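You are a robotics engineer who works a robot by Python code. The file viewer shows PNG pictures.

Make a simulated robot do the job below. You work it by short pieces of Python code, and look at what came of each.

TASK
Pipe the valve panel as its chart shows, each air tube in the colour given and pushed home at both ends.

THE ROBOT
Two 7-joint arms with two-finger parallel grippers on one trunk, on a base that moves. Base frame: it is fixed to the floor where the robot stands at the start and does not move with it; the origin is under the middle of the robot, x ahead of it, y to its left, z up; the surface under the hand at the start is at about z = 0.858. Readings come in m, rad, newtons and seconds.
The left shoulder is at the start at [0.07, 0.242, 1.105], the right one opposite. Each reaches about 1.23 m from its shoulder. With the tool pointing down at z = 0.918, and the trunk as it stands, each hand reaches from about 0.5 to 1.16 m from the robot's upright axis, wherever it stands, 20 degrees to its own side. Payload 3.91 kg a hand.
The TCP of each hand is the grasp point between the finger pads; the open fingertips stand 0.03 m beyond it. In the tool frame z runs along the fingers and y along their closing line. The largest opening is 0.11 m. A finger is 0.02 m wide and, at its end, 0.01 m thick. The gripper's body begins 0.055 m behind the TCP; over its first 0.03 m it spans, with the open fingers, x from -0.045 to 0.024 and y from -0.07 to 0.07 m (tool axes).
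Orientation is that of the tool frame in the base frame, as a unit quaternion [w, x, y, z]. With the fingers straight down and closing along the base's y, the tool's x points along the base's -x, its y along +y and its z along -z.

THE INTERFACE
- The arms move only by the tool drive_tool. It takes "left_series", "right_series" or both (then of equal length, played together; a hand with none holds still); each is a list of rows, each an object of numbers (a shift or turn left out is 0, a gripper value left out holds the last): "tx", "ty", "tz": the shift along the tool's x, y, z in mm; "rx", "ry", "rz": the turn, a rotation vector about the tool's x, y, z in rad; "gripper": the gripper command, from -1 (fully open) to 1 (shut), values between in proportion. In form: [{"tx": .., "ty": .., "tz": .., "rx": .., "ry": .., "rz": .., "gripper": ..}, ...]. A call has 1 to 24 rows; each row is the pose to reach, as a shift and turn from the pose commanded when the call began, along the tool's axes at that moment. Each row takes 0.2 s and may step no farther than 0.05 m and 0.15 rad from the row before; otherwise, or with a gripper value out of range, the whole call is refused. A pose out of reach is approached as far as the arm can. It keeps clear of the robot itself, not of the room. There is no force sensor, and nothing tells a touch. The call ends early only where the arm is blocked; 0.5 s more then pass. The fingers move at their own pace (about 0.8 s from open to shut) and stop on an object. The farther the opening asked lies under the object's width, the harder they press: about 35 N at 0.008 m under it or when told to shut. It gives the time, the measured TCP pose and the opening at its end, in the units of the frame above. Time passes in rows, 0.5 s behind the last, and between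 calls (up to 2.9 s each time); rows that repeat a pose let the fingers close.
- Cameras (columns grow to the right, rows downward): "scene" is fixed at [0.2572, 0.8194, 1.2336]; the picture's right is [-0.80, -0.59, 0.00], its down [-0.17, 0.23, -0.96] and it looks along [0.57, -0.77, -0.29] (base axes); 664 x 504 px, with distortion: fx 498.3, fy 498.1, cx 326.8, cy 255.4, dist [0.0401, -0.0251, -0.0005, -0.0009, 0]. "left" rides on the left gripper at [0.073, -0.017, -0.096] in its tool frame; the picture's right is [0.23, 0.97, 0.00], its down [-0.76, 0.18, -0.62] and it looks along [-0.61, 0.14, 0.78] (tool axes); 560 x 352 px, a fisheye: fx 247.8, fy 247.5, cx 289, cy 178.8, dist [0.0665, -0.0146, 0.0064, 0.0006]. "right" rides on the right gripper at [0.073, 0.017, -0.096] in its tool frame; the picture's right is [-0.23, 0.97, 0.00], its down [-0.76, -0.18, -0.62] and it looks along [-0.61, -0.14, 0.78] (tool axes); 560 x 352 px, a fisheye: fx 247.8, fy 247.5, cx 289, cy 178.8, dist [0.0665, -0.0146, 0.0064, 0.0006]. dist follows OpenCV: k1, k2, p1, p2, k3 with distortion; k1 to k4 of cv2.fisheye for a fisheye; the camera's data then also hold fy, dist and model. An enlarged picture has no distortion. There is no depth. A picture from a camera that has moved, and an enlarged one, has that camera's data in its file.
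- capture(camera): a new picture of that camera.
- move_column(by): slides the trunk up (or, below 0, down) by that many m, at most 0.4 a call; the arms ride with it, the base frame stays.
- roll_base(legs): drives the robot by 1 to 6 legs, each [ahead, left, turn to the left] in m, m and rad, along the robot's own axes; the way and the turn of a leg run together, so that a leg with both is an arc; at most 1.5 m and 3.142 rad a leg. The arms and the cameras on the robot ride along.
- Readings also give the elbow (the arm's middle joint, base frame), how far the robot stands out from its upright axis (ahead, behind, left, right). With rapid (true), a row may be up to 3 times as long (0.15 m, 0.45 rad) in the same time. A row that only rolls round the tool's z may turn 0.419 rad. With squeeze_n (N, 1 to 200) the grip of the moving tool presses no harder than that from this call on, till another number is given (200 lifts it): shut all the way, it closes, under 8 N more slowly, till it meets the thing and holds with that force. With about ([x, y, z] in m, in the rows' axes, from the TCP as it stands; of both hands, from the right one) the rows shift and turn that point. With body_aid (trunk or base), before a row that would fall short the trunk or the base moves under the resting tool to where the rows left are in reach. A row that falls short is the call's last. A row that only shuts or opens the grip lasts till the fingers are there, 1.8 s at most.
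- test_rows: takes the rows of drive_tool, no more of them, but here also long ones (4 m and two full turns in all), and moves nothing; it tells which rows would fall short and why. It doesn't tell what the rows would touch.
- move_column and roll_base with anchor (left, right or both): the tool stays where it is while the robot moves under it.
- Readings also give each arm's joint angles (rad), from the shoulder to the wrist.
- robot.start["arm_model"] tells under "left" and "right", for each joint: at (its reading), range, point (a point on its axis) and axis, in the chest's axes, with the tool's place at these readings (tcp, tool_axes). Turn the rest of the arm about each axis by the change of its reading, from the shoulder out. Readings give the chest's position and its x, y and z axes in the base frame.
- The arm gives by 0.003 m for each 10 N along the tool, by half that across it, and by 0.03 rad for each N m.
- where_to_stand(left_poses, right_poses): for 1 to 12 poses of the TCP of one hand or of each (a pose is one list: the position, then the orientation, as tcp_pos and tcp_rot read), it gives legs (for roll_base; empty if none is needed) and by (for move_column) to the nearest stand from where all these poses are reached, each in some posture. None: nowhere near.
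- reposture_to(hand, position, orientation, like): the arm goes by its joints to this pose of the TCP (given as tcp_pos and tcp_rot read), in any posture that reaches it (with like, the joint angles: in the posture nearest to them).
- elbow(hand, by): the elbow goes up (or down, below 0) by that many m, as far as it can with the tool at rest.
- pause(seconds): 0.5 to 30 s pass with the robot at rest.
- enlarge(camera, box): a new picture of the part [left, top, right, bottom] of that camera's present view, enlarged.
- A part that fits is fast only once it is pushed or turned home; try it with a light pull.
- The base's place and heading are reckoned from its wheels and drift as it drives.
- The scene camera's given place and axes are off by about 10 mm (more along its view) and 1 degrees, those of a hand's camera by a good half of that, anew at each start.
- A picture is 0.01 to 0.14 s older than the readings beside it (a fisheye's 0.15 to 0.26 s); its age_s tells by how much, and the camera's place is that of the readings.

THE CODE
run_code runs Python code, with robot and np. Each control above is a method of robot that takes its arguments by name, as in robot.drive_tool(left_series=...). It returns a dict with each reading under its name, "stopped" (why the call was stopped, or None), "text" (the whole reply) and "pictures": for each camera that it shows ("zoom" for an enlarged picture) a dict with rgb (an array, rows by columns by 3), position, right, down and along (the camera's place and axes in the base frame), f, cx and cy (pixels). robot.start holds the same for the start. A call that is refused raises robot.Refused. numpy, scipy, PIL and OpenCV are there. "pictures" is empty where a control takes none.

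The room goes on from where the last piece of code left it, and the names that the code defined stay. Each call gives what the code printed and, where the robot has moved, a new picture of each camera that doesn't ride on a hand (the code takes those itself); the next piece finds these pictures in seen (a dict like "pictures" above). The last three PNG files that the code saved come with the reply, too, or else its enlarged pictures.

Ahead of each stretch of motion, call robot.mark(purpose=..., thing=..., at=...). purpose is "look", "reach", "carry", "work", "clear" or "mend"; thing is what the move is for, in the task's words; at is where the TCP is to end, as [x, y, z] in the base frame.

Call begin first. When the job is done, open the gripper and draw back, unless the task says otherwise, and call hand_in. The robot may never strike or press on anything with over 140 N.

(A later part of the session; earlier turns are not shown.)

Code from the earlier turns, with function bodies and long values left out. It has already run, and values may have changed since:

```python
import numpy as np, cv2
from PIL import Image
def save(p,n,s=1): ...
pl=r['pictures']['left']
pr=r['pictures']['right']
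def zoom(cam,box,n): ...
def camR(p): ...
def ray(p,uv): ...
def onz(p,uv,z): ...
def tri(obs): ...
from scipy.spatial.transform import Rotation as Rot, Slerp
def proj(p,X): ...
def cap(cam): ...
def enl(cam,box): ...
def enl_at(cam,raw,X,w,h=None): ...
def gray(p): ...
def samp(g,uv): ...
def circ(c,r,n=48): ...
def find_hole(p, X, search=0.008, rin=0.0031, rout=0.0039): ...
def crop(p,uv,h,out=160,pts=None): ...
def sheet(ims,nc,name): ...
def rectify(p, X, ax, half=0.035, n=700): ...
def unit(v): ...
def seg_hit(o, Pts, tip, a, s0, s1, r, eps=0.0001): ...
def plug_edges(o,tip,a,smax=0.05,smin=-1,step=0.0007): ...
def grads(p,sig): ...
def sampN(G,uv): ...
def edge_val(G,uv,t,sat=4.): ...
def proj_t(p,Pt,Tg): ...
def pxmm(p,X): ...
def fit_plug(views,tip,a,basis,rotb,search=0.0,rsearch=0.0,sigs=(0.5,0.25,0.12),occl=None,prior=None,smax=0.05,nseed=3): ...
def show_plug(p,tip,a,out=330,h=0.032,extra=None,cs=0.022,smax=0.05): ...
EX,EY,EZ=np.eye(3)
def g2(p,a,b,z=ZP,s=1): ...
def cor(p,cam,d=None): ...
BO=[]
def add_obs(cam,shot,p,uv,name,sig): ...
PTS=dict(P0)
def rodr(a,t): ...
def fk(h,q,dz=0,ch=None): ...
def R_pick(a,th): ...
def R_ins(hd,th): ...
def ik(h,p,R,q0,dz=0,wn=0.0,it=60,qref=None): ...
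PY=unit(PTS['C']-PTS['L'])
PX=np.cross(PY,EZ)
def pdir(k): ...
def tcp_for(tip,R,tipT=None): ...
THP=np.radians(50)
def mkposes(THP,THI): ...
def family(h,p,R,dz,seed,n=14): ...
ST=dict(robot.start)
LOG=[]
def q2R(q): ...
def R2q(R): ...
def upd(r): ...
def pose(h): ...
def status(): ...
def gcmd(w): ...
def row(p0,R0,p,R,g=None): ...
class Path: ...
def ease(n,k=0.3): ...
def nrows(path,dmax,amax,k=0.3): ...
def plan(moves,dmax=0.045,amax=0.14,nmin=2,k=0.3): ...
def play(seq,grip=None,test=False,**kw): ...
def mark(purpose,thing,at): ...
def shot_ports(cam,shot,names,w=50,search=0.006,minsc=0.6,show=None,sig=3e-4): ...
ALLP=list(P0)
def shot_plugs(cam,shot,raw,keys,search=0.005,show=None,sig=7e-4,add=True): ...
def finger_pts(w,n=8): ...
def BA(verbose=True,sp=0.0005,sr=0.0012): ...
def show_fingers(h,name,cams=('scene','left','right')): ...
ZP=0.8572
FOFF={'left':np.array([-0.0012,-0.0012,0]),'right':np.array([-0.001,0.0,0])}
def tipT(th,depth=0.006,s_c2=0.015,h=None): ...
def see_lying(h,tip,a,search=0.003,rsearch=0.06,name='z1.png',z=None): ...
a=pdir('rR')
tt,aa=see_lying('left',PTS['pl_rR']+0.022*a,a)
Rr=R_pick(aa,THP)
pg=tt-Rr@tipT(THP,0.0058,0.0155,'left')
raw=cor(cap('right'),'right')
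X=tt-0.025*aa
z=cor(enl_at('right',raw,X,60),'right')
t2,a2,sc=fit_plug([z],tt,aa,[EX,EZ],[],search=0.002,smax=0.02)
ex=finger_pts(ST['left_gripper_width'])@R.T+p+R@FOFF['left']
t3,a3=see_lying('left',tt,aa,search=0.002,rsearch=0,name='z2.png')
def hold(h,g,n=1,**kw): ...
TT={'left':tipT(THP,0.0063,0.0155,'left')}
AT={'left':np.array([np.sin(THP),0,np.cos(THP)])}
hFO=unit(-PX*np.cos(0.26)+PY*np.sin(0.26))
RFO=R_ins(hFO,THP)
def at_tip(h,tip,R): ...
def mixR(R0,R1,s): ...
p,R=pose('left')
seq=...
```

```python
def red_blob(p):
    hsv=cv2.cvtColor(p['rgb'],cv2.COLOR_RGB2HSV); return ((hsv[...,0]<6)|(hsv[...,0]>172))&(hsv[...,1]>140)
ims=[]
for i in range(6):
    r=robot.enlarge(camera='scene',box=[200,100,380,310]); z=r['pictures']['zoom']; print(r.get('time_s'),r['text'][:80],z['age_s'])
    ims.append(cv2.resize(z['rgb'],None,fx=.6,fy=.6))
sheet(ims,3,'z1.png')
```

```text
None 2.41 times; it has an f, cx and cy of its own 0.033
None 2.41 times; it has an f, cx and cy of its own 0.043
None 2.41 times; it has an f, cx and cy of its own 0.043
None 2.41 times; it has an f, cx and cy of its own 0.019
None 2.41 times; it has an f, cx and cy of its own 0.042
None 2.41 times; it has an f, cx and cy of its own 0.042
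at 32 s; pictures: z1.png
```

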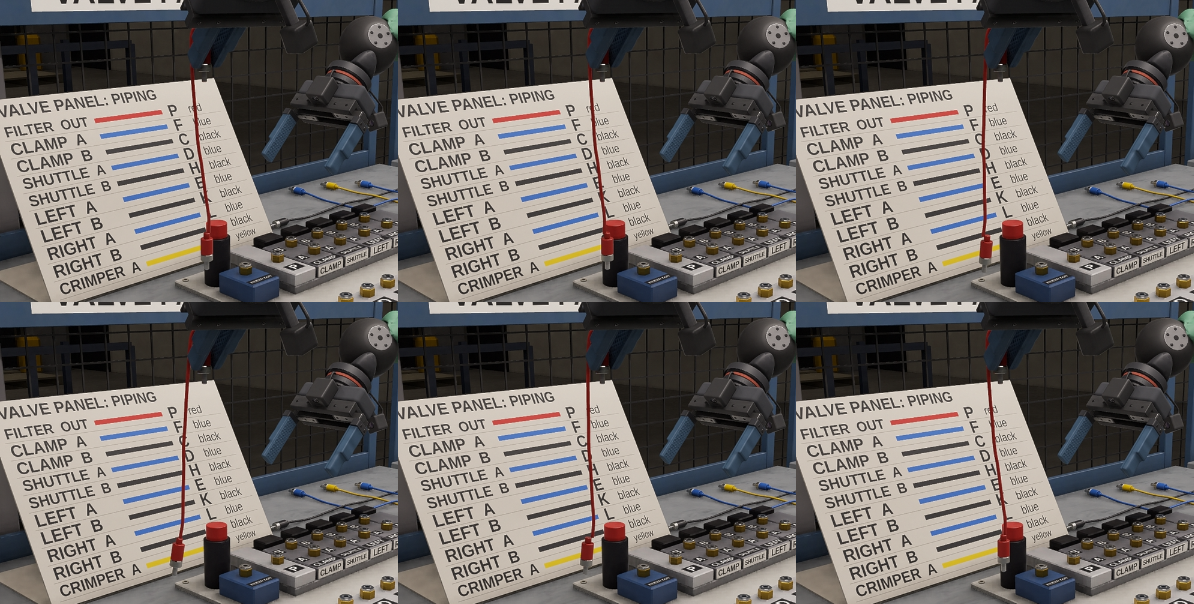

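```python
def track(n,box=[230,225,340,308]):
    out=[]
    for i in range(n):
        z=enl('scene',box); m=red_blob(z).astype(np.uint8)
        m=cv2.morphologyEx(m,cv2.MORPH_OPEN,np.ones((25,25),np.uint8))
        nl,lab,stt,cen=cv2.connectedComponentsWithStats(m)
        c=[(stt[j,4],cen[j]) for j in range(1,nl) if cen[j][1]>235]
        out.append(max(c,key=lambda x:x[0])[1] if c else [np.nan,np.nan])
    return np.array(out),z
T,z=track(40); print(np.round(T[:,0])); print(np.round(T[:,1])); save(z,'z1.png')
```

```text
[395. 395. 395. 395. 395. 395. 395. 395. 395. 395. 395. 395. 395. 395. 395. 395. 395. 395. 395. 395. 395. 395. 395. 395. 395. 395. 395. 395. 395.
 395. 395. 395. 395. 395. 395. 395. 395. 395. 395. 395.]
[283. 283. 283. 283. 283. 283. 283. 283. 283. 283. 283. 283. 283. 283. 283. 283. 283. 283. 283. 283. 283. 283. 283. 283. 283. 283. 283. 283. 283.
 283. 283. 283. 283. 283. 283. 283. 283. 283. 283. 283.]
at 34 s; pictures: z1.png
```

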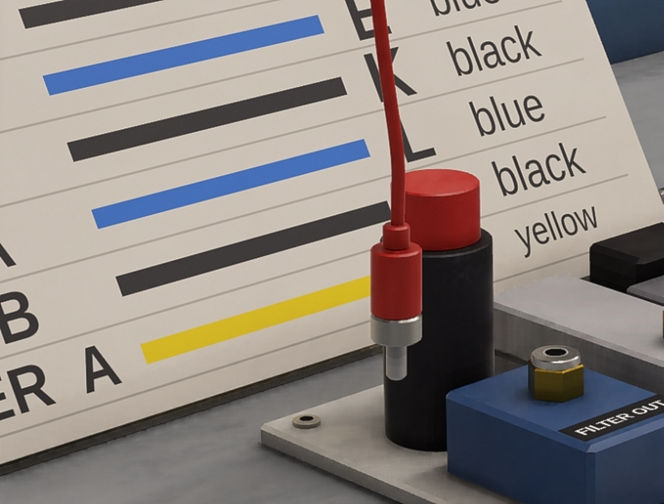

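```python
r=upd(robot.pause(seconds=4)); print(ST['time_s'])
T,z=track(16); print(np.round(T[:,0])); print(np.round(T[:,1])); save(z,'z1.png')
```

```text
38.4
[350. 334. 330. 330. 330. 330. 330. 330. 330. 330. 330. 330. 330. 330. 330. 330.]
[291. 294. 295. 295. 295. 295. 295. 295. 295. 295. 295. 295. 295. 295. 295. 295.]
at 39 s; pictures: scene, z1.png
```

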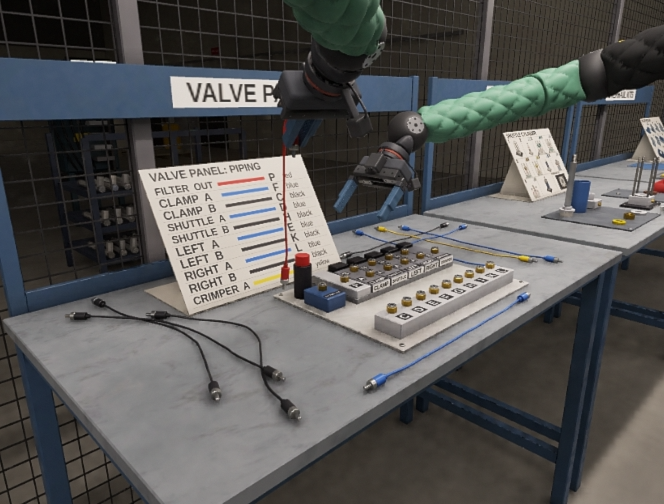

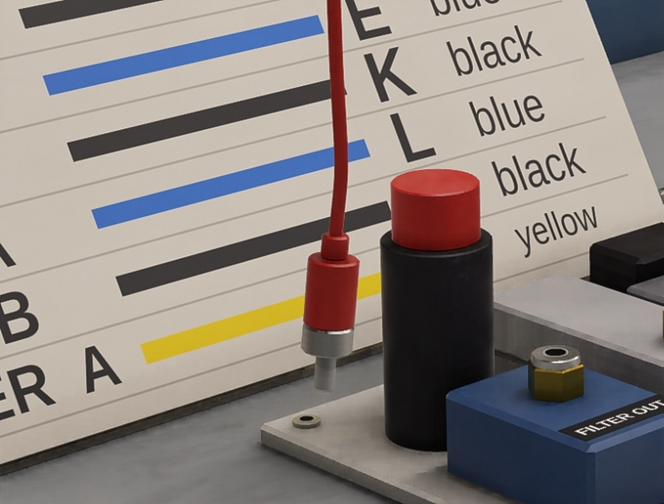

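```python
def perp(p,X):
    w=unit(X-p['position']); e1=unit(np.cross(w,[0.01,0.02,1])); return e1,np.cross(w,e1),w
def see_free(cams,tip,a,search=0.008,rsearch=0.12,name='z1.png',occl=None,smax=0.05):
    tip=np.array(tip,float);a=unit(a);c=tip-0.022*a; Z=[];ob=[]
    for cam in cams:
        raw=cor(cap(cam),cam); z=cor(enl_at(cam,raw,c,max(50 if cam!='scene' else 70,pxmm(raw,c)*(70+2e3*search)*(1.32 if cam=='scene' else 1))),cam); Z.append(z)
        e1,e2,w=perp(z,c); t,aa,sc=fit_plug([z],tip,a,[e1,e2],[w],search=search,rsearch=rsearch,nseed=2,occl=occl,smax=smax)
        ob.append((z,proj(z,t-0.022*aa)[0],aa,sc))
    if len(cams)>1:
        c2,res=tri([o[:2] for o in ob])
        N=np.array([unit(np.cross(o[2],c2-o[0]['position'])) for o in ob]); a2=unit(np.linalg.solve(N.T@N+1e-3*np.eye(3),1e-3*a))
    else: c2,res,a2=t-0.022*aa,0,aa
    print('view scores',[round(o[3],2) for o in ob],'tri res mm',np.round(np.array(res)*1e3,1))
    t,aa,sc=fit_plug(Z,c2+0.022*a2,a2,[EX,EY,EZ],[EX,EY],sigs=(0.4,0.2),occl=occl,smax=smax)
    sheet([show_plug(z,t,aa,330) for z in Z],len(Z),name); print('plug',t,aa,'%.2f'%sc)
    return t,aa
g,res=tri([(cor(z,'scene'),(324,388)),(cor(cap('right'),'right'),(320,124))]);print(g,res)
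save(cap('right'),'r.png',2)
th_,ah_=see_free(['scene','right'],g,-EZ,search=0.012)
```

```text
[0.8124 0.1969 0.9345] [0.0077 0.0077]
view scores [np.float64(0.7), np.float64(0.6)] tri res mm [0.8 0.8]
plug [0.8046 0.1991 0.9286] [ 0.0458  0.1064 -0.9933] 0.59
at 39 s; pictures: r.png, z1.png
```

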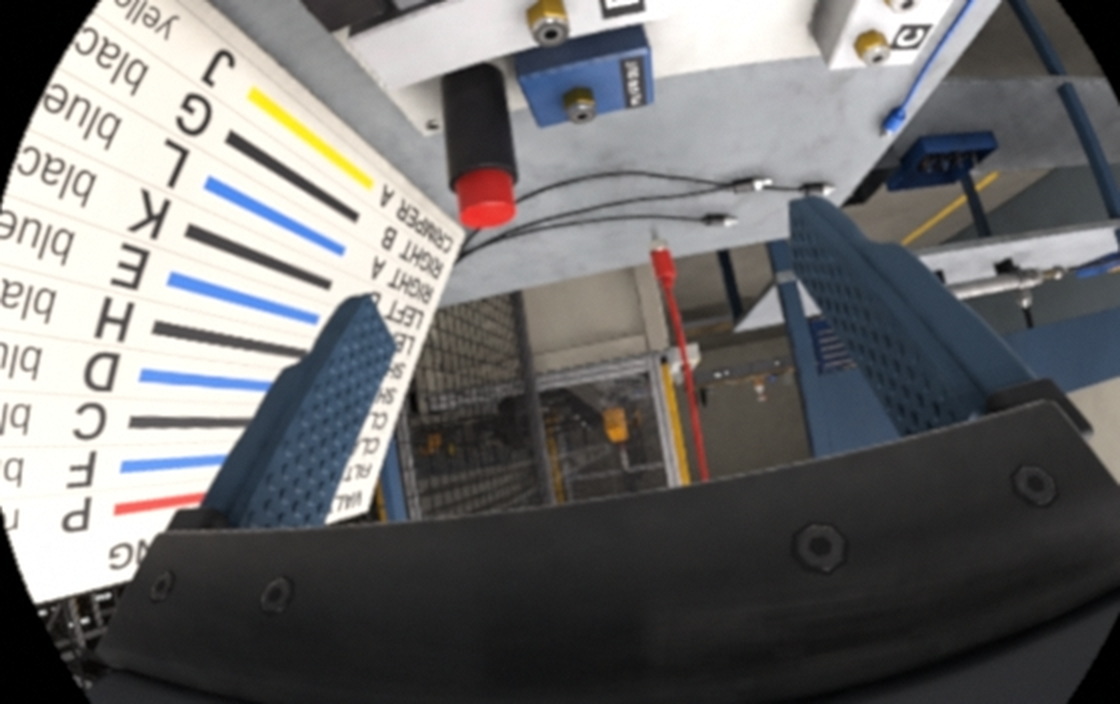

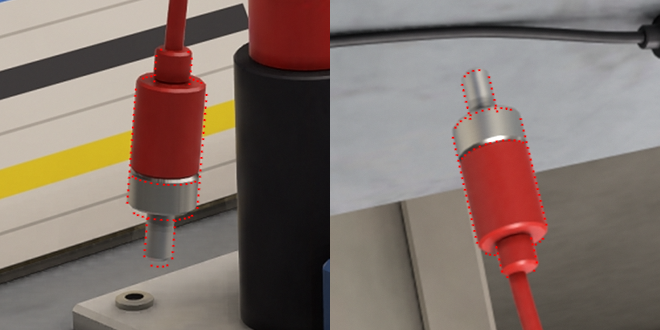

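```python
def box_hit(o,Pt,lo,hi):
    d=o-Pt; d=np.where(np.abs(d)<1e-9,1e-9,d); t0=(lo-Pt)/d;t1=(hi-Pt)/d
    a=np.minimum(t0,t1).max(1);b=np.maximum(t0,t1).min(1)
    return (b>np.maximum(a,1e-4))&(a<1)
def hand_boxes(h):
    w=ST[h+'_gripper_width']/2; B=[]
    for sg in(-1,1):
        for (y1,z0,z1) in((0.0105,-0.04,0.031),(0.0165,-0.055,0.007)):
            ys=sorted([sg*(w-0.0003),sg*(w+y1)]); B.append((np.array([-0.011,ys[0],z0])+FOFF[h],np.array([0.0105,ys[1],z1])+FOFF[h]))
    B.append((np.array([-0.045,-0.07,-0.1]),np.array([0.024,0.07,-0.055])))
    return B
DONE={}
def occl(p,Pt):
    m=np.ones(len(Pt),bool); o=np.array(p['position'])
    for h in('left','right'):
        t,R=pose(h); ot=R.T@(o-t); Q=(Pt-t)@R
        for lo,hi in hand_boxes(h): m&=~box_hit(ot,Q,lo,hi)
    for k in DONE:
        if np.linalg.norm(Pt.mean(0)[:2]-PTS[k][:2])>0.015: m&=~seg_hit(o,Pt,PTS[k]-0.012*EZ,-EZ,0.0,0.054,0.0085)
    return m
def zoom_on(cam,X,mm=75):
    raw=cor(cap(cam),cam); return cor(enl_at(cam,raw,X,max(40 if cam!='scene' else 60,pxmm(raw,X)*mm*(1.32 if cam=='scene' else 1))),cam)
def in_hand(h,others=('scene',),name='z1.png',search=0.003,rs=0.0,store=True):
    p,R=pose(h); tip=p+R@TT[h]; a=R@AT[h]; c=tip-0.022*a
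    z=zoom_on(h,c,65); e1,e2,w=perp(z,c)
    t,aa,sc=fit_plug([z],tip,a,[e1,e2],[w],search=search,rsearch=rs,occl=occl,nseed=1)
    t,aa,sc=fit_plug([z],t,aa,[e1,e2,w*4],[w,R[:,1]*2],sigs=(0.3,0.15,0.1),occl=occl)
    print('own  ',np.round(R.T@(t-p)*1e3,2),'ang %.1f %.1f'%(np.degrees(np.arctan2((R.T@aa)[0],(R.T@aa)[2])),np.degrees((R.T@aa)[1])),'%.2f'%sc)
    Z=[z]+[zoom_on(c_,c) for c_ in others]
    if store: TT[h]=R.T@(t-p);AT[h]=R.T@aa
    sheet([show_plug(z,t,aa,380) for z in Z],len(Z),name)
    return Z,t,aa
Z,t,aa=in_hand('left',name='z1.png')
print(t,aa)
save(enl('scene',[230,70,380,184]),'z2.png')
```

```text
own   [18.05 -1.8  46.01] ang 50.6 -1.2 0.67
[0.7812 0.189  1.1583] [-0.0215 -0.0117 -0.9997]
at 39 s; pictures: z1.png, z2.png
```

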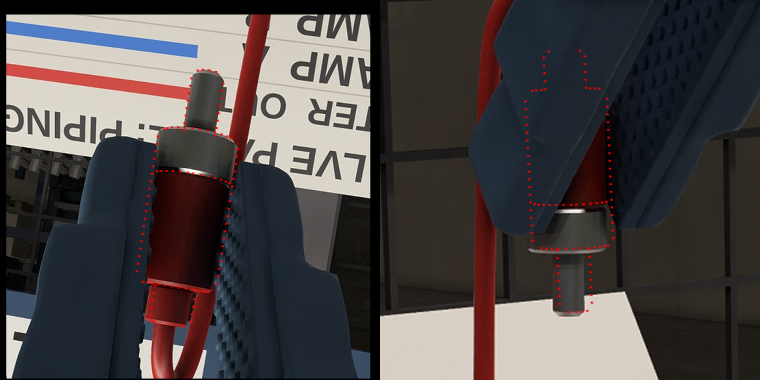

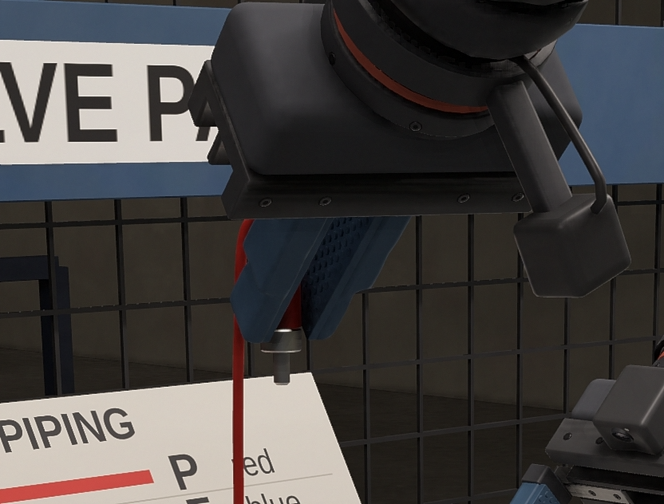

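```python
THI=np.radians(45); Rv=R_ins(-PY,THI)
TT['right']=tipT(THI,0.010,0.0165,'right'); AT['right']=np.array([np.sin(THI),0,np.cos(THI)])
tg=np.array([0.801,0.194,0.928])
w=[at_tip('right',[0.80,0.11,0.975],Rv),at_tip('right',tg,Rv)]
seq=plan({'right':w},dmax=0.035); print(len(seq['right'])); t=play(seq,test=True); print(t)
mark('reach','red air tube',w[-1][0]); play(seq,grip={'right':{0:gcmd(0.05)}}); status()
th_,ah_=see_free(['scene','right'],tg,[0.03,0.08,-1],search=0.009,occl=occl)
p,R=pose('right'); print(R.T@(th_-p),TT['right'])
```

```text
10
every row is in reach
left [0.7598 0.1989 1.2008] [ 0.411  0.193  0.887 -0.089] w 0.0134 q [ 1.67  1.03 -1.84  2.18  0.73 -0.82  1.09] el [0.38 0.69 1.43]
right [0.7971 0.1748 0.9706] [ 0.292 -0.595  0.707  0.247] w 0.0504 q [ 1.28  0.36 -1.72  1.53  1.54 -0.55 -0.34] el [ 0.57 -0.4   1.26]
t 41.3 chest [0.0148, 0.0029, 1.4049]
view scores [np.float64(0.67), np.float64(0.61)] tri res mm [0.5 0.5]
plug [0.8017 0.1942 0.929 ] [ 0.0398  0.0903 -0.9951] 0.59
[ 0.0153 -0.0013  0.0435] [0.0177 0.     0.0442]
at 41 s; pictures: scene, z1.png
```

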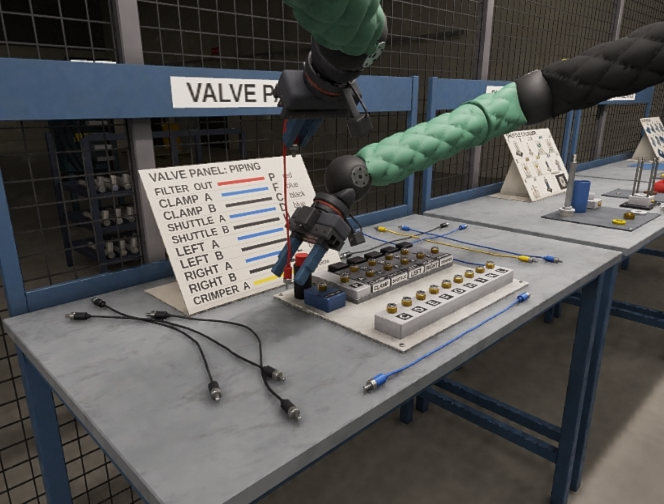

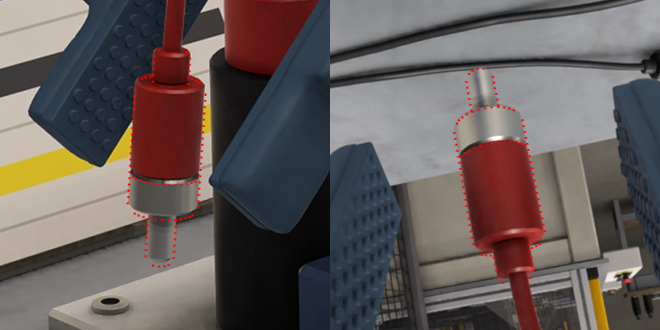

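```python
p,R=pose('right'); p2=p+[0.001,0,0.0018]
TT['right']=R.T@(th_-p2); TT['right'][1]=0; a_=R.T@ah_; a_[1]=0; AT['right']=unit(a_)
mark('reach','red air tube',p2)
r=play({'right':[(p2,R)]*4},grip={'right':{0:1.0}}); print(ST['right_gripper_width'],ST['time_s'])
Z,t,aa=in_hand('right',search=0.005,name='z1.png')
t2,a2,sc=fit_plug(Z,t,aa,[EX,EY,EZ],[EX,EY],sigs=(0.4,0.2),occl=occl); p,R=pose('right')
print('joint',R.T@(t2-p)*1e3,np.degrees(np.arctan2((R.T@a2)[0],(R.T@a2)[2])),np.degrees((R.T@a2)[1]),sc)
sheet([show_plug(z,t2,a2,380) for z in Z],2,'z2.png')
```

```text
0.0139 42.3
own   [16.99  0.2  44.84] ang 39.2 1.6 0.44
joint [16.2909 -1.4586 44.451 ] 39.12404046813335 -0.5719159014325177 0.5905294170584738
at 42 s; pictures: scene, z1.png, z2.png
```

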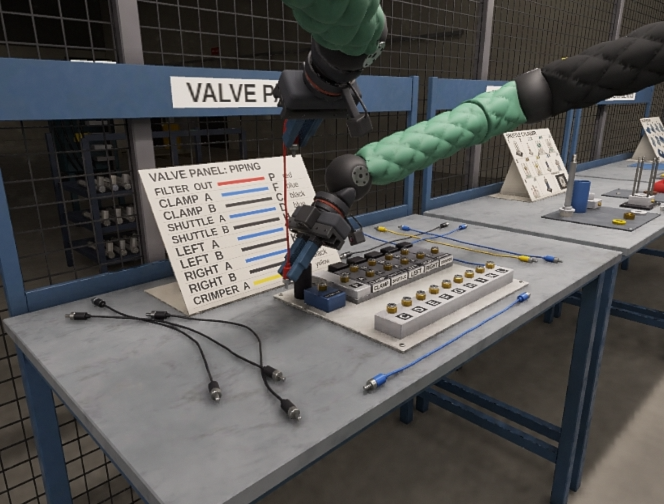

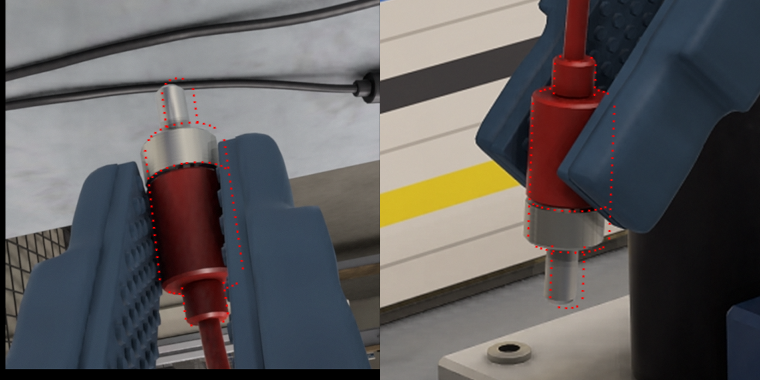

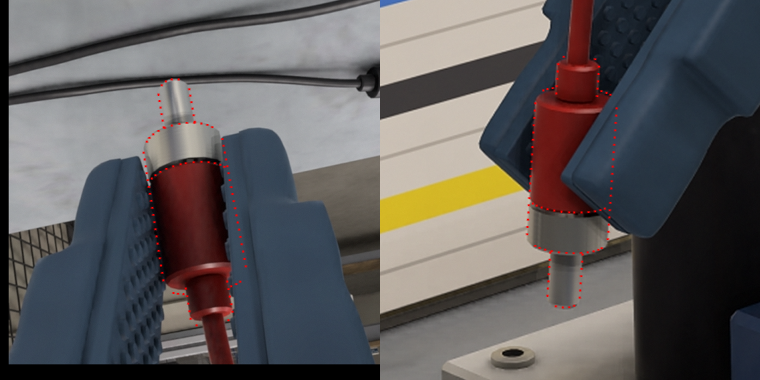

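```python
FOFF['right']=np.array([-0.001,-0.0013,0])
TT['right']=R.T@(t2-p);AT['right']=R.T@a2
from scipy.spatial import cKDTree
def box_pts(lo,hi,st=0.008):
    g=[np.linspace(l,h_,max(2,int((h_-l)/st)+2)) for l,h_ in zip(lo,hi)]
    G=np.stack(np.meshgrid(*g),-1).reshape(-1,3); m=((G==lo)|(G==hi)).any(1); return G[m]
def sph(c,r,n=150):
    i=np.arange(n)+.5; ph=np.arccos(1-2*i/n); t=np.pi*(1+5**.5)*i
    return np.array(c)+r*np.c_[np.cos(t)*np.sin(ph),np.sin(t)*np.sin(ph),np.cos(ph)]
def hand_cloud(h,w):
    w=w/2;C=[]
    for sg in(-1,1):
        for y1,z0,z1 in((0.0105,0.0,0.03),(0.0165,-0.055,0.007)):
            ys=sorted([sg*w,sg*(w+y1)]); C.append(box_pts(np.array([-0.011,ys[0],z0]),np.array([0.01,ys[1],z1]),0.005))
    C.append(box_pts(np.array([-0.045,-0.072,-0.108]),np.array([0.028,0.072,-0.055])))
    for z in(-0.12,-0.14,-0.16): C.append(circ([0,0,z],0.045,24))
    C.append(sph([0,0,-0.19],0.056,300))
    C.append(sph([0.083,0.019*(1 if h=='right' else -1),-0.108],0.024))
    return np.vstack(C)
def env_dist(X):
    d={}
    d['table']=np.where(X[:,0]>0.47+0.18*X[:,1],X[:,2]-0.85,1).min()
    r=np.hypot(X[:,0]-KNOB[0],X[:,1]-KNOB[1])-0.017; dz=X[:,2]-0.948; d['knob']=np.hypot(np.clip(r,0,None),np.clip(dz,0,None)).min()
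    L=np.c_[(X-PTS['C'])@PX,(X-PTS['C'])@PY,X[:,2]]
    def bx(lo,hi): return np.linalg.norm(np.clip(np.maximum(np.array(lo)-L,L-np.array(hi)),0,None),axis=1).min()
    d['blocks']=min(bx([-0.05,-0.375,0],[0.02,0.03,0.892]),bx([0.11,-0.39,0],[0.26,0.035,0.895]))
    Q=np.array([PTS[k] for k in ALLP]); rr=np.linalg.norm(X[:,None,:2]-Q[None,:,:2],axis=2)
    top=np.array([0.902+(0.036 if k in DONE else 0) for k in ALLP])
    d['ports']=np.hypot(np.clip(rr-0.009,0,None),np.clip(X[:,2:3]-top,0,None)).min()
    c0=np.array([0.997,0.252,0.85]);e1=-PY;e2=unit(0.16*PX+0.265*EZ);e3=np.cross(e1,e2);V=X-c0
    d['chart']=np.sqrt(np.clip(np.maximum(-V@e1,V@e1-0.42),0,None)**2+np.clip(np.maximum(-V@e2,V@e2-0.315),0,None)**2+(V@e3)**2).min()
    d['fence']=(1.2+0.18*X[:,1]-X[:,0]).min()
    return d
KNOB=np.array([0.869,0.066])
def check(seq,w=None):
    w=w or {}; cl={h:hand_cloud(h,w.get(h,ST[h+'_gripper_width'])) for h in('left','right')}
    n=max(len(s) for s in seq.values()); q={h:np.array(ST[h+'_joint angles']) for h in cl}; best={}
    for i in range(n):
        W={};FA={}
        for h in cl:
            p,R=seq[h][min(i,len(seq[h])-1)] if h in seq else pose(h)
            W[h]=cl[h]@R.T+p
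            q[h],e,el,m=ik(h,p,R,q[h],wn=0.05,it=15); FA[h]=np.linspace(p-0.19*R[:,2],el,25)
            if h in seq:
                for k,v in list(env_dist(W[h]).items())+[('jm',m)]:
                    if v<best.get(h[0]+k,(9,))[0]: best[h[0]+k]=(v,i)
        T=cKDTree(W['left']); v=T.query(W['right'])[0].min()
        v2=min(T.query(FA['right'])[0].min()-0.06,cKDTree(W['right']).query(FA['left'])[0].min()-0.06,cKDTree(FA['left']).query(FA['right'])[0].min()-0.12)
        for k,vv in(('hands',v),('arms',v2)):
            if vv<best.get(k,(9,))[0]: best[k]=(vv,i)
    print('n',n,{k:(round(float(v),3),i) for k,(v,i) in best.items() if v<(0.06 if k[1:]!='jm' else 0.25) or k in('hands','arms')})
def R_vert(h,hd):
    a=AT[h]; R=R_ins(hd,np.arctan2(a[0],a[2])); v=R@a; ax=np.cross(v,-EZ)
    return Rot.from_rotvec(ax).as_matrix()@R
RR=R_vert('right',-PY); RL=R_vert('left',hFO)
wR=[at_tip('right',[0.80,0.12,0.945],RR),at_tip('right',PTS['P']+[0,0.005,0.03],RR),at_tip('right',PTS['P']+[0,0,0.008],RR)]
wL=[at_tip('left',[0.78,0.15,1.10],RL),at_tip('left',PTS['FO']+[-0.015,0.02,0.07],RL),at_tip('left',PTS['FO']+[0,0,0.008],RL)]
seq=plan({'left':wL,'right':wR},dmax=0.028); check(seq); print(play(seq,test=True))
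def tips(seq):
    n=max(len(s) for s in seq.values())
    T={h:np.array([p+R@(TT[h]-0.047*AT[h]) for p,R in (seq[h]+[seq[h][-1]]*(n-len(seq[h])) if h in seq else [pose(h)]*n)]) for h in('left','right')}
    print('boot span',np.round(np.linalg.norm(T['left']-T['right'],axis=1),3))
tips(seq); print(PTS['P'],PTS['FO'])
```

```text
n 15 {'lknob': (0.031, 14), 'lblocks': (0.031, 14), 'lports': (0.024, 14), 'rknob': (0.037, 7), 'rblocks': (0.03, 14), 'rports': (0.023, 14), 'hands': (0.021, 14), 'arms': (0.067, 5)}
every row is in reach
boot span [0.228 0.22  0.204 0.181 0.155 0.131 0.11  0.092 0.08  0.074 0.071 0.069 0.067 0.066 0.066]
[0.8052 0.0094 0.9019] [0.8135 0.0748 0.9019]
at 42 s; pictures: scene
```

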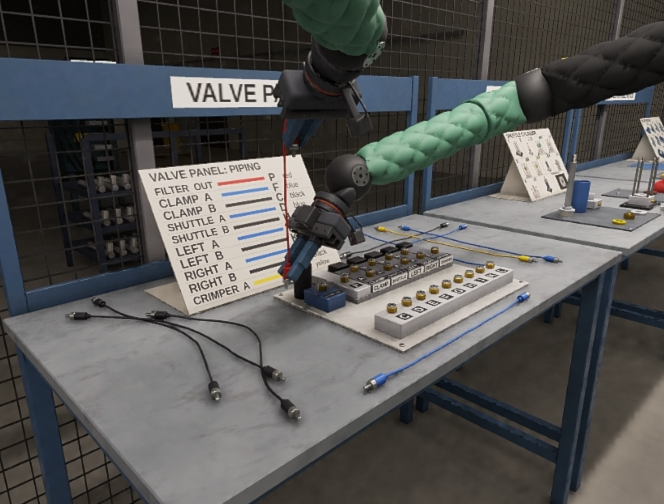

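```python
hFO=unit(-PX*np.cos(0.35)+PY*np.sin(0.35)); RL=R_vert('left',hFO)
wL=[at_tip('left',[0.78,0.16,1.10],RL),at_tip('left',PTS['FO']+[-0.012,0.025,0.07],RL),at_tip('left',PTS['FO']+[0,0,0.007],RL)]
wR[-1]=at_tip('right',PTS['P']+[0,0,0.007],RR)
seq=plan({'left':wL,'right':wR},dmax=0.028); check(seq)
mark('carry','red air tube',wR[-1][0]); play(seq); status()
for h in('left','right'): p,R=pose(h); print(h,p+R@TT[h],R@AT[h])
zl=zoom_on('left',PTS['FO']+[0,0,0.015],80); zr=zoom_on('right',PTS['P']+[0,0,0.015],80); zs=zoom_on('scene',(PTS['P']+PTS['FO'])/2+[0,0,0.03],160)
Image.fromarray(np.hstack([zl['rgb'][::-1,::-1],zr['rgb'][::-1,::-1]])).save('z1.png'); save(zs,'z2.png')
```

```text
n 15 {'lknob': (0.029, 14), 'lblocks': (0.03, 14), 'lports': (0.023, 14), 'rknob': (0.037, 7), 'rblocks': (0.029, 14), 'rports': (0.022, 14), 'hands': (0.027, 14), 'arms': (0.077, 3)}
left [0.793  0.0855 0.9527] [ 0.415  0.239  0.872 -0.1  ] w 0.0134 q [ 1.26  0.74 -1.82  1.88  0.26 -0.71  1.28] el [0.47 0.58 1.27]
right [ 0.7986 -0.0069  0.9559] [ 0.252 -0.604  0.724  0.22 ] w 0.0139 q [ 1.28  0.61 -1.72  1.63  1.65 -0.64 -0.53] el [ 0.51 -0.53  1.27]
t 45.6 chest [0.0154, 0.0007, 1.4077]
left [0.8134 0.0728 0.9095] [ 0.0015  0.0034 -1.    ]
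right [0.8021 0.0081 0.9111] [-0.0043 -0.0004 -1.    ]
at 46 s; pictures: scene, z1.png, z2.png
```

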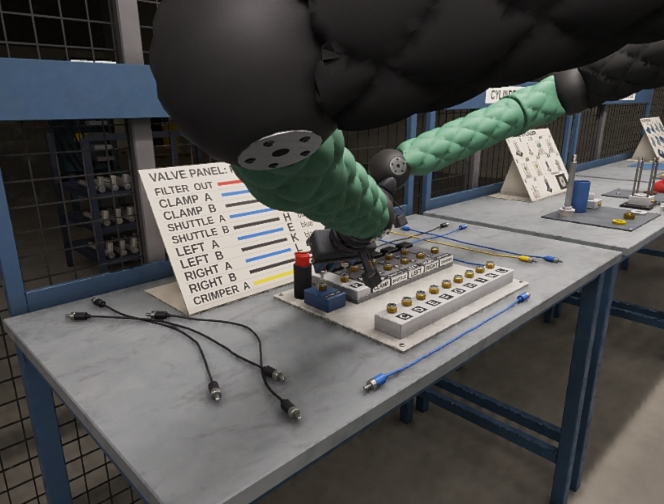

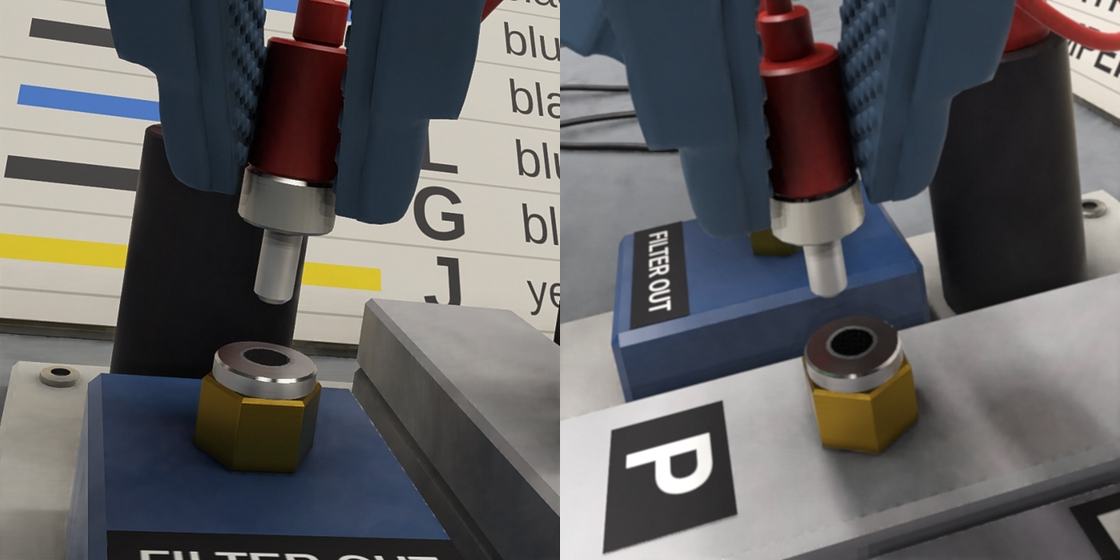

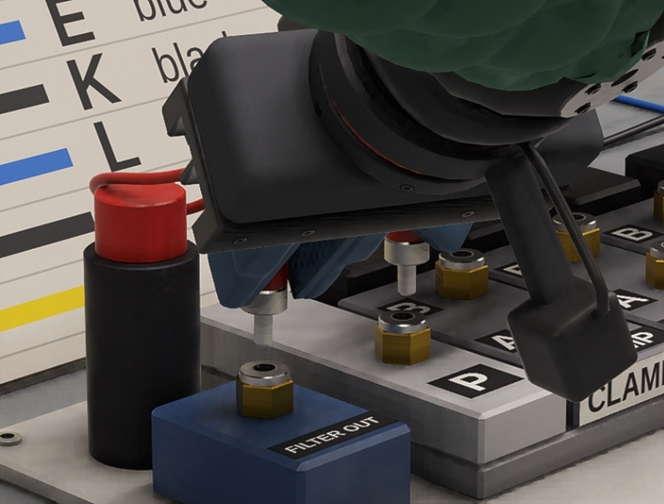

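```python
def realign(z,X,uv):
    d=ray(z,uv)[0]; w=unit(X-z['position']); Q=Rot.from_rotvec(np.cross(d,w)).as_matrix()
    q=dict(z)
    for k in('right','down','along'): q[k]=Q@z[k]
    return q
def port_edges(o,X):
    # hole rim, and the ring's far top edge and sides
    a=np.linspace(0,2*np.pi,40,endpoint=False); e=np.c_[np.cos(a),np.sin(a),0*a]; t=np.c_[-np.sin(a),np.cos(a),0*a]
    return np.vstack([X+0.0035*e,X+0.0042*e]),np.vstack([t,t])
def rel(h,k,cams,name='z1.png',search=0.004,smax=0.041,log=True,free_tilt=True,hs=0.004):
    p,R=pose(h); tip=p+R@TT[h]; a=R@AT[h]; X=PTS[k]; Z=[];ob=[];shot='%s_%d'%(h,len(LOG))
    for c in cams:
        z=zoom_on(c,X+[0,0,0.02],75); uv,sc=find_hole(z,X,hs); off=(uv-proj(z,X)[0])/pxmm(z,X)
        if sc<0.35: print(c,'hole not found',sc); continue
        if log and c!='scene': add_obs(c,'%s_%d'%(c,len(LOG)),z,uv,k,5e-4)
        z=realign(z,X,uv); Z.append(z); e1,e2,w=perp(z,tip)
        t,aa,s2=fit_plug([z],tip,a,[e1,e2],[],search=search,occl=occl,nseed=1,smax=0.021 if c!=h else smax,sigs=(0.3,0.15))
        ob.append((z,proj(z,t-0.008*aa)[0])); print(' ',c,'hole %.2f off'%sc,np.round(off,1),'plug %.2f shift'%s2,np.round([(t-tip)@e1*1e3,(t-tip)@e2*1e3],1))
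    A=np.zeros((3,3));b=np.zeros(3)
    for z,uv in ob:
        d=ray(z,uv)[0]; M=(np.eye(3)-np.outer(d,d))/(0.1 if z['cam']==h else 0.2)**2; A+=M; b+=M@z['position']
    A+=np.eye(3)/1.5**2; b+=(tip-0.008*a)/1.5**2
    t=np.linalg.solve(A,b)+0.008*a; res=[np.linalg.norm(np.cross(ray(z,uv)[0],t-0.008*a-z['position']))*1e3 for z,uv in ob]
    aa=a
    if free_tilt:
        t2,aa,sc=fit_plug(Z,t,a,[EX,EY,EZ],[EX,EY],sigs=(0.2,0.1),occl=occl,smax=smax)
        print('  joint fit: tip-port',np.round((t2-X)*1e3,2),'axis',aa,'%.2f'%sc)
    print(h,k,'tip-port mm',np.round((t-X)*1e3,2),'res',np.round(res,2),'pred',np.round((tip-X)*1e3,1))
    ims=[]
    for z in Z:
        im=show_plug(z,t,a,360,h=0.024,cs=0.008,extra=circ(X,0.0035,20)); ims.append(im if z['cam']=='scene' else im[::-1,::-1])
    sheet(ims,len(ims),name); return t-X,aa
dL,aL=rel('left','FO',['left','scene'],'z1.png')
dR,aR=rel('right','P',['right','scene','left'],'z2.png')
```

```text
left hole 0.96 off [-0.2 -0.5] plug 0.65 shift [-2.3 -1.3]
  scene hole 1.02 off [-0.1 -0. ] plug 0.58 shift [-1.5  0.3]
  joint fit: tip-port [-0.07  0.55  8.21] axis [-0.0022  0.012  -0.9999] 0.51
left FO tip-port mm [-0.28  0.58  8.87] res [0.22 0.85] pred [-0.1 -2.   7.5]
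  right hole 1.19 off [-0.6 -1.6] plug 0.57 shift [ 0.5 -1.1]
  scene hole 0.87 off [0. 0.] plug 0.76 shift [-2.1  0.8]
  left hole 0.83 off [-0.1 -0.3] plug 0.73 shift [-2.9 -0.6]
  joint fit: tip-port [-2.07  1.03  8.95] axis [-0.0086 -0.0078 -0.9999] 0.54
right P tip-port mm [-1.9   1.    9.14] res [0.09 0.53 0.89] pred [-3.1 -1.3  9.2]
at 46 s; pictures: z1.png, z2.png
```

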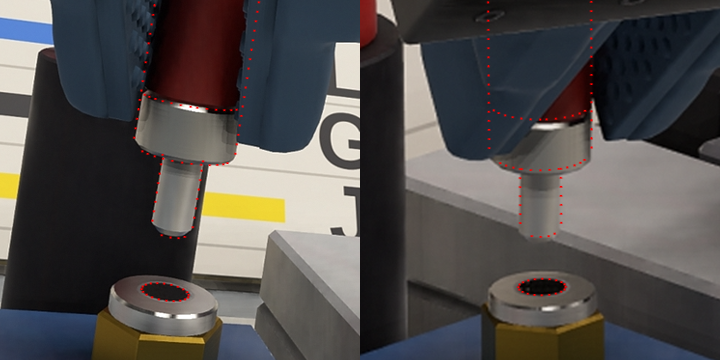

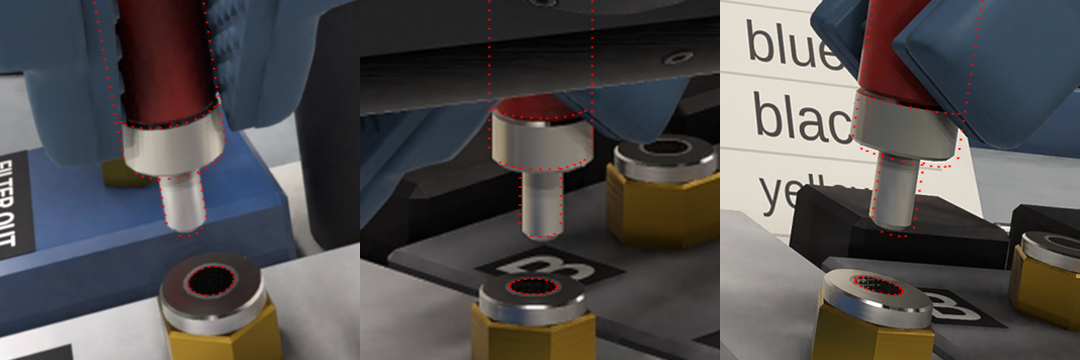

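```python
r=robot.capture(camera='left'); print(r['text']); print([k for k in r])
MOUNT={}
for h,pic in(('left',pl),('right',pr)):
    p0=np.array(robot.start[h+'_tcp_pos']);R0=q2R(robot.start[h+'_tcp_rot'])
    print(h,R0.T@(pic['position']-p0)); print(R0.T@camR(pic))
for h in('left','right'):
    pic=cap(h); p,R=pose(h); print(h,R.T@(pic['position']-p)); print(R.T@camR(pic))
```

```text
taken
['stopped', 'text', 'taken', 'pictures']
left [ 0.0735 -0.0157 -0.0943]
[[ 0.2269 -0.7626 -0.6059]
 [ 0.9739  0.1764  0.1427]
 [-0.0018 -0.6225  0.7826]]
right [ 0.0719  0.0166 -0.0947]
[[-0.2282 -0.7605 -0.608 ]
 [ 0.9736 -0.1785 -0.142 ]
 [-0.0006 -0.6243  0.7812]]
left [ 0.073  -0.015  -0.0961]
[[ 0.2292 -0.7618 -0.606 ]
 [ 0.9733  0.1788  0.1437]
 [-0.0012 -0.6227  0.7824]]
right [ 0.0717  0.015  -0.0951]
[[-0.2276 -0.762  -0.6063]
 [ 0.9737 -0.1773 -0.1428]
 [ 0.0013 -0.6228  0.7824]]
at 46 s; pictures: none, as the robot has not moved
```

```python
def mk_mount(sg):
    r=unit([sg*0.2278,0.9737,0]); al=unit([-0.6066,sg*0.1420,0.7822]); al=unit(al-r*(al@r)); return np.array([0.073,-sg*0.017,-0.096]),np.c_[r,np.cross(al,r),al]
MOUNT={'left':mk_mount(1),'right':mk_mount(-1)}
def pose_of(h,pic):
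    raw=pic.get('raw',pic); U,_,Vt=np.linalg.svd(camR(raw)); R=U@Vt@MOUNT[h][1].T
    return np.array(raw['position'])-R@MOUNT[h][0],R
_PC={}
def pose(h):
    if _PC.get('n')!=len(LOG):
        last=None
        for i in range(6):
            pics={c:cap(c) for c in('left','right')}; cur=np.r_[pics['left']['position'],pics['right']['position']]
            if last is not None and np.abs(cur-last).max()<5e-5: break
            last=cur
        for c in pics: _PC[c]=pose_of(c,pics[c])
        _PC['n']=len(LOG)
    return _PC[h][0].copy(),_PC[h][1].copy()
def rpose(h): return np.array(ST[h+'_tcp_pos']),q2R(ST[h+'_tcp_rot'])
for h in('left','right'):
    print(h,pose(h)[0],rpose(h)[0],Rot.from_matrix(pose(h)[1]@rpose(h)[1].T).as_rotvec())
    print('target',(wL if h=='left' else wR)[-1][0])
Z,t,aa=in_hand('left',name='z1.png',search=0.004)
Z,t,aa=in_hand('right',name='z2.png',search=0.004)
```

```text
left [0.794  0.0874 0.9528] [0.793  0.0855 0.9527] [-0.0002  0.0008  0.0018]
target [0.7931 0.0876 0.9521]
right [ 0.801  -0.0058  0.956 ] [ 0.7986 -0.0069  0.9559] [-0.0007 -0.001  -0.0006]
target [ 0.8016 -0.0056  0.9537]
own   [17.88 -1.91 44.71] ang 50.8 -0.1 0.76
own   [15.8  -0.41 46.72] ang 36.9 -0.5 0.62
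at 46 s; pictures: z1.png, z2.png
```

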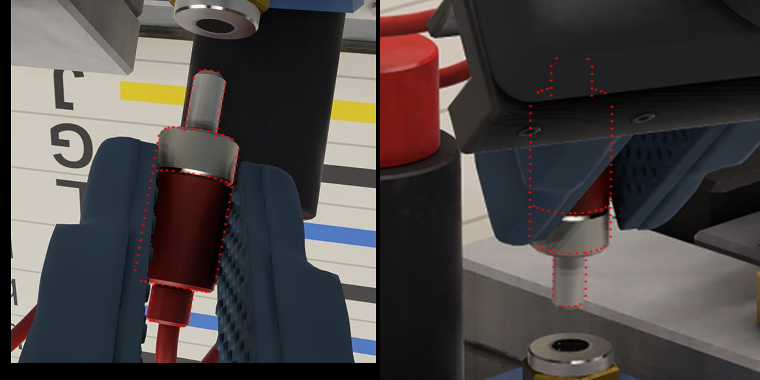

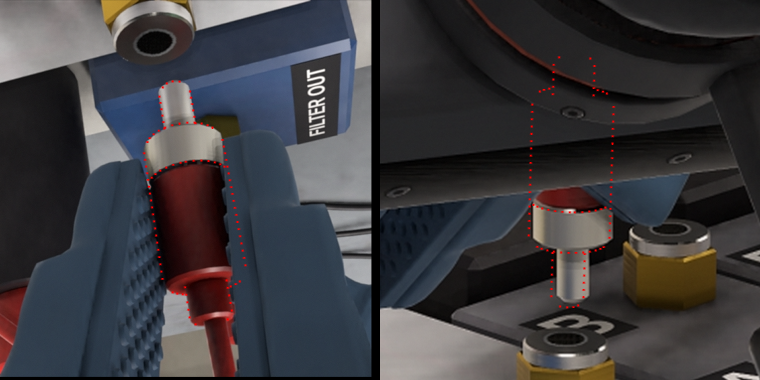

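```python
def rect_view(z,X,half=0.016,n=480,up=0.008):
    w=unit(X-z['position']); r=unit(np.cross(w,EZ)); u=np.cross(r,w)
    xs=(np.arange(n)-n/2)*2*half/n
    G=X+xs[None,n//8:-n//8,None]*r+(up-xs[:,None,None])*u
    uv=proj(z,G.reshape(-1,3)).reshape(n,-1,2).astype(np.float32)
    im=cv2.remap(z['rgb'],uv[...,0],uv[...,1],cv2.INTER_CUBIC).copy()
    cx=im.shape[1]//2
    for y in range(0,n,6): im[y,cx]=(0,255,0)
    for mm in range(-6,24,1):
        y=int(round(n/2+(up-mm*1e-3)*n/2/half)); im[y,:(12 if mm%5==0 else 5)]=(0,255,0)
    return im,np.degrees(np.arcsin(-w[2])),np.degrees(np.arctan2(w[1],w[0]))
ims=[]
for k,cams in(('FO',['left','scene']),('P',['right','scene','left'])):
    for c in cams:
        X=PTS[k]; z=zoom_on(c,X+[0,0,0.015],60); uv,sc=find_hole(z,X,0.004); z=realign(z,X,uv)
        im,el,az=rect_view(z,X); print(k,c,round(el,1),round(az,1),z['age_s']); ims.append(im)
sheet(ims,3,'z1.png')
```

```text
FO left 19.4 -23.6 0.24
FO scene 20.4 -53.3 0.043
P right 34.7 72.1 0.176
P scene 19.4 -56.0 0.043
P left 16.2 -45.0 0.24
at 46 s; pictures: z1.png
```

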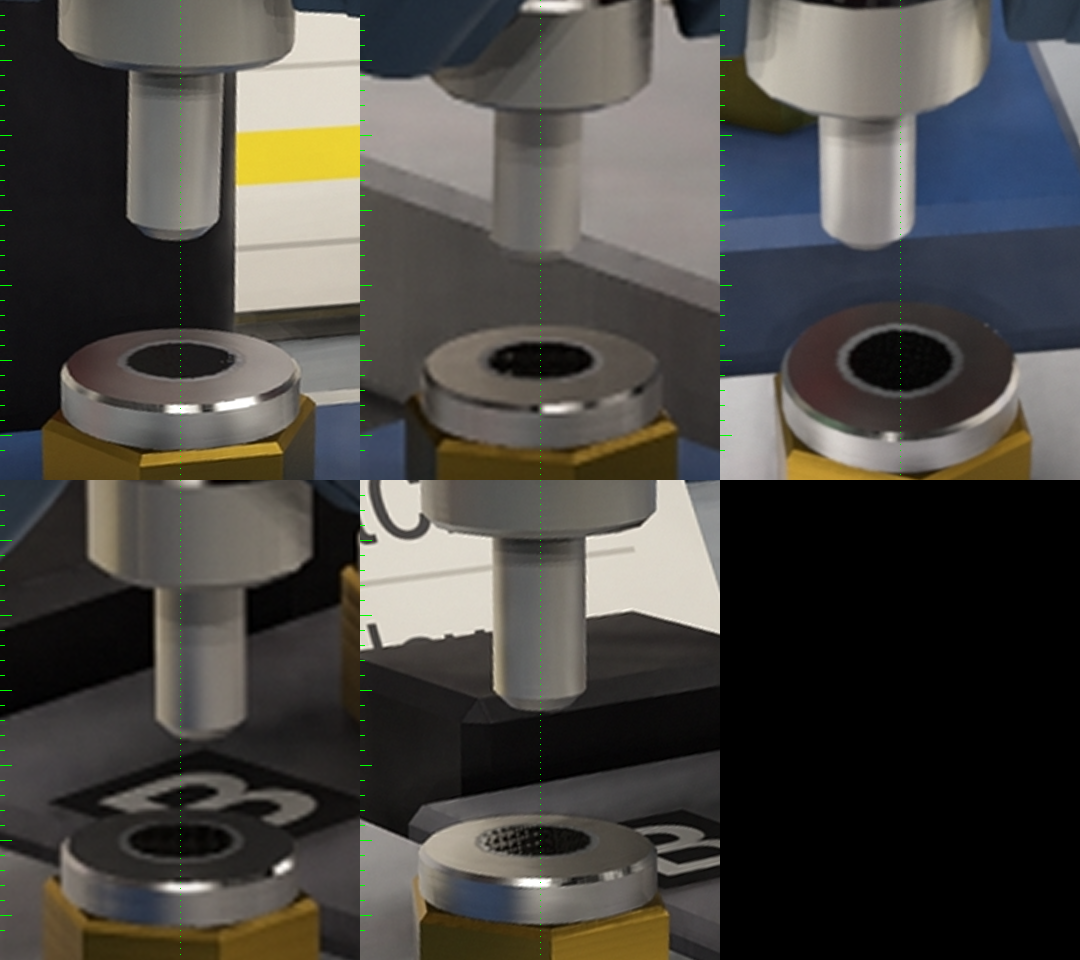

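```python
old={h:pose(h) for h in('left','right')}
r=upd(robot.pause(seconds=0.6)); print(ST['time_s'])
for h in old: print(h,(pose(h)[0]-old[h][0])*1e3,(rpose(h)[0]-pose(h)[0])*1e3)
ims=[]
for k,cams in(('FO',['left','scene']),('P',['right','scene','left'])):
    for c in cams:
        X=PTS[k]; z=zoom_on(c,X+[0,0,0.015],60); uv,sc=find_hole(z,X,0.004); print(np.round((uv-proj(z,X)[0])/pxmm(z,X),1)); z=realign(z,X,uv)
        im,el,az=rect_view(z,X); print(k,c,round(el,1),round(az,1),z['age_s']); ims.append(im)
sheet(ims,3,'z1.png')
```

```text
46.2
left [ 0.3205  0.2573 -0.063 ] [-1.0126 -2.0024 -0.1021]
right [0.4066 0.0944 0.0864] [-2.2724 -1.2414 -0.0667]
[-0.8  0.6]
FO left 19.4 -23.8 0.239
[-0.  0.]
FO scene 20.4 -53.3 0.043
[-0.6 -0.2]
P right 34.8 72.3 0.175
[-0.  0.]
P scene 19.4 -56.0 0.043
[-0.7  0.6]
P left 16.2 -45.1 0.239
at 46 s; pictures: scene, z1.png
```

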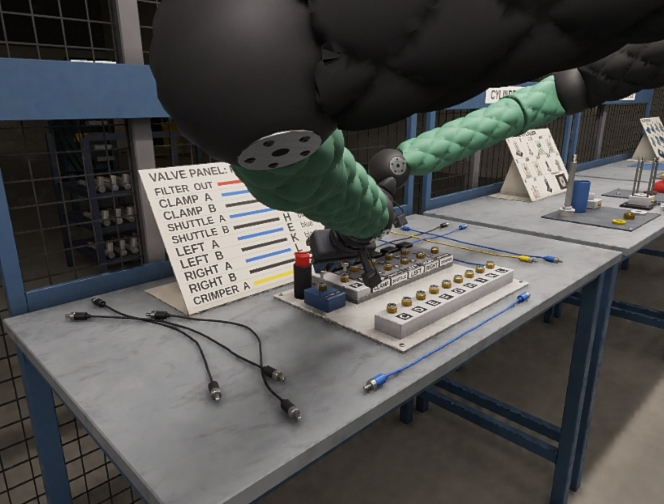

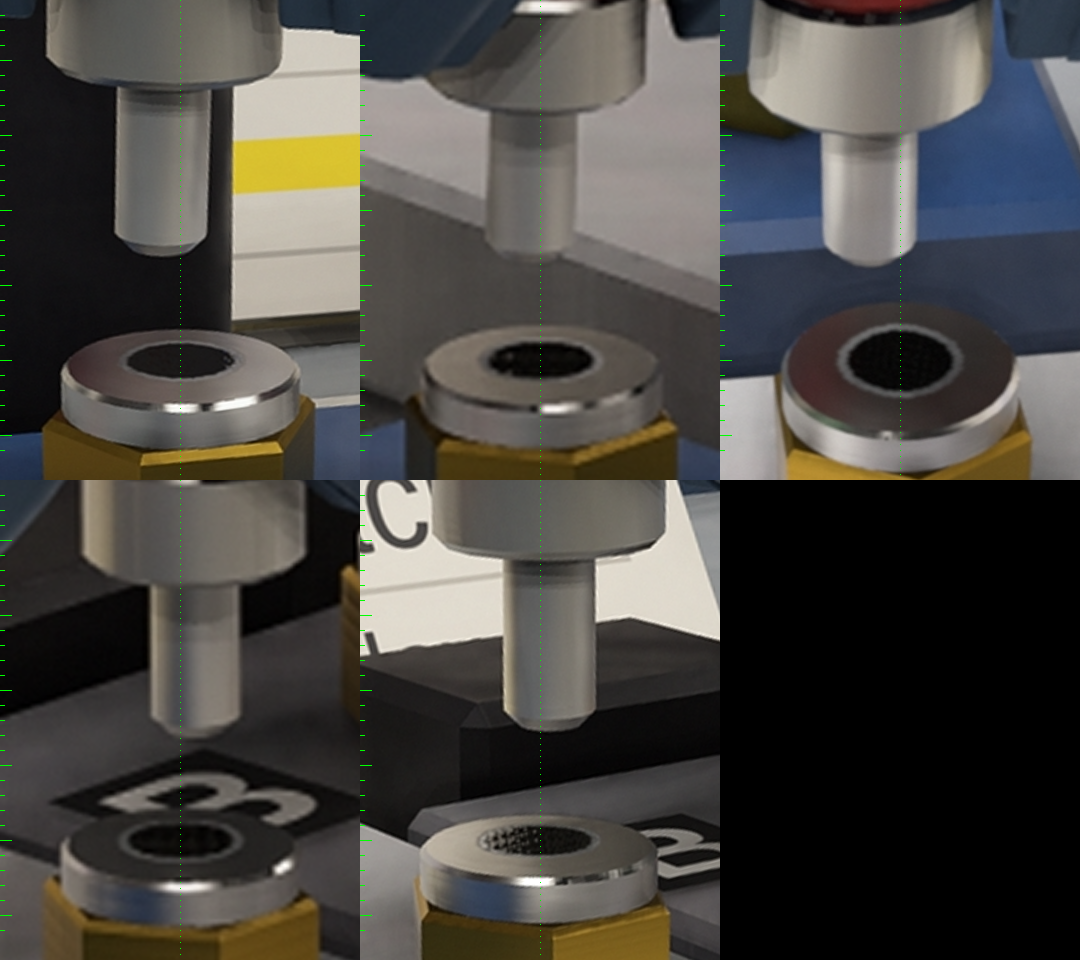

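```python
BO[:]=[o for o in BO if '_' not in o[1]]
dL,aL=rel('left','FO',['left','scene'],'z1.png')
dR,aR=rel('right','P',['right','scene','left'],'z2.png')
```

```text
left hole 0.92 off [-0.8  0.5] plug 0.77 shift [-0.7  0.6]
  scene hole 1.02 off [-0.1 -0. ] plug 0.59 shift [-0.1  0.7]
  joint fit: tip-port [-0.36  1.58  8.07] axis [ 0.0015  0.0224 -0.9997] 0.67
left FO tip-port mm [-0.3   1.57  8.12] res [0.02 0.06] pred [0.3 0.5 8.5]
  right hole 1.16 off [-0.6 -0.2] plug 0.65 shift [-0.3 -0.2]
  scene hole 0.87 off [0. 0.] plug 0.72 shift [ 0.9 -0.7]
  left hole 0.84 off [-0.7  0.6] plug 0.70 shift [ 1.  -0.4]
  joint fit: tip-port [-1.8   1.04  8.42] axis [-0.0131  0.0223 -0.9997] 0.67
right P tip-port mm [-1.6   1.2   8.52] res [0.06 0.08 0.19] pred [-1.   1.9  7.9]
at 46 s; pictures: z1.png, z2.png
```

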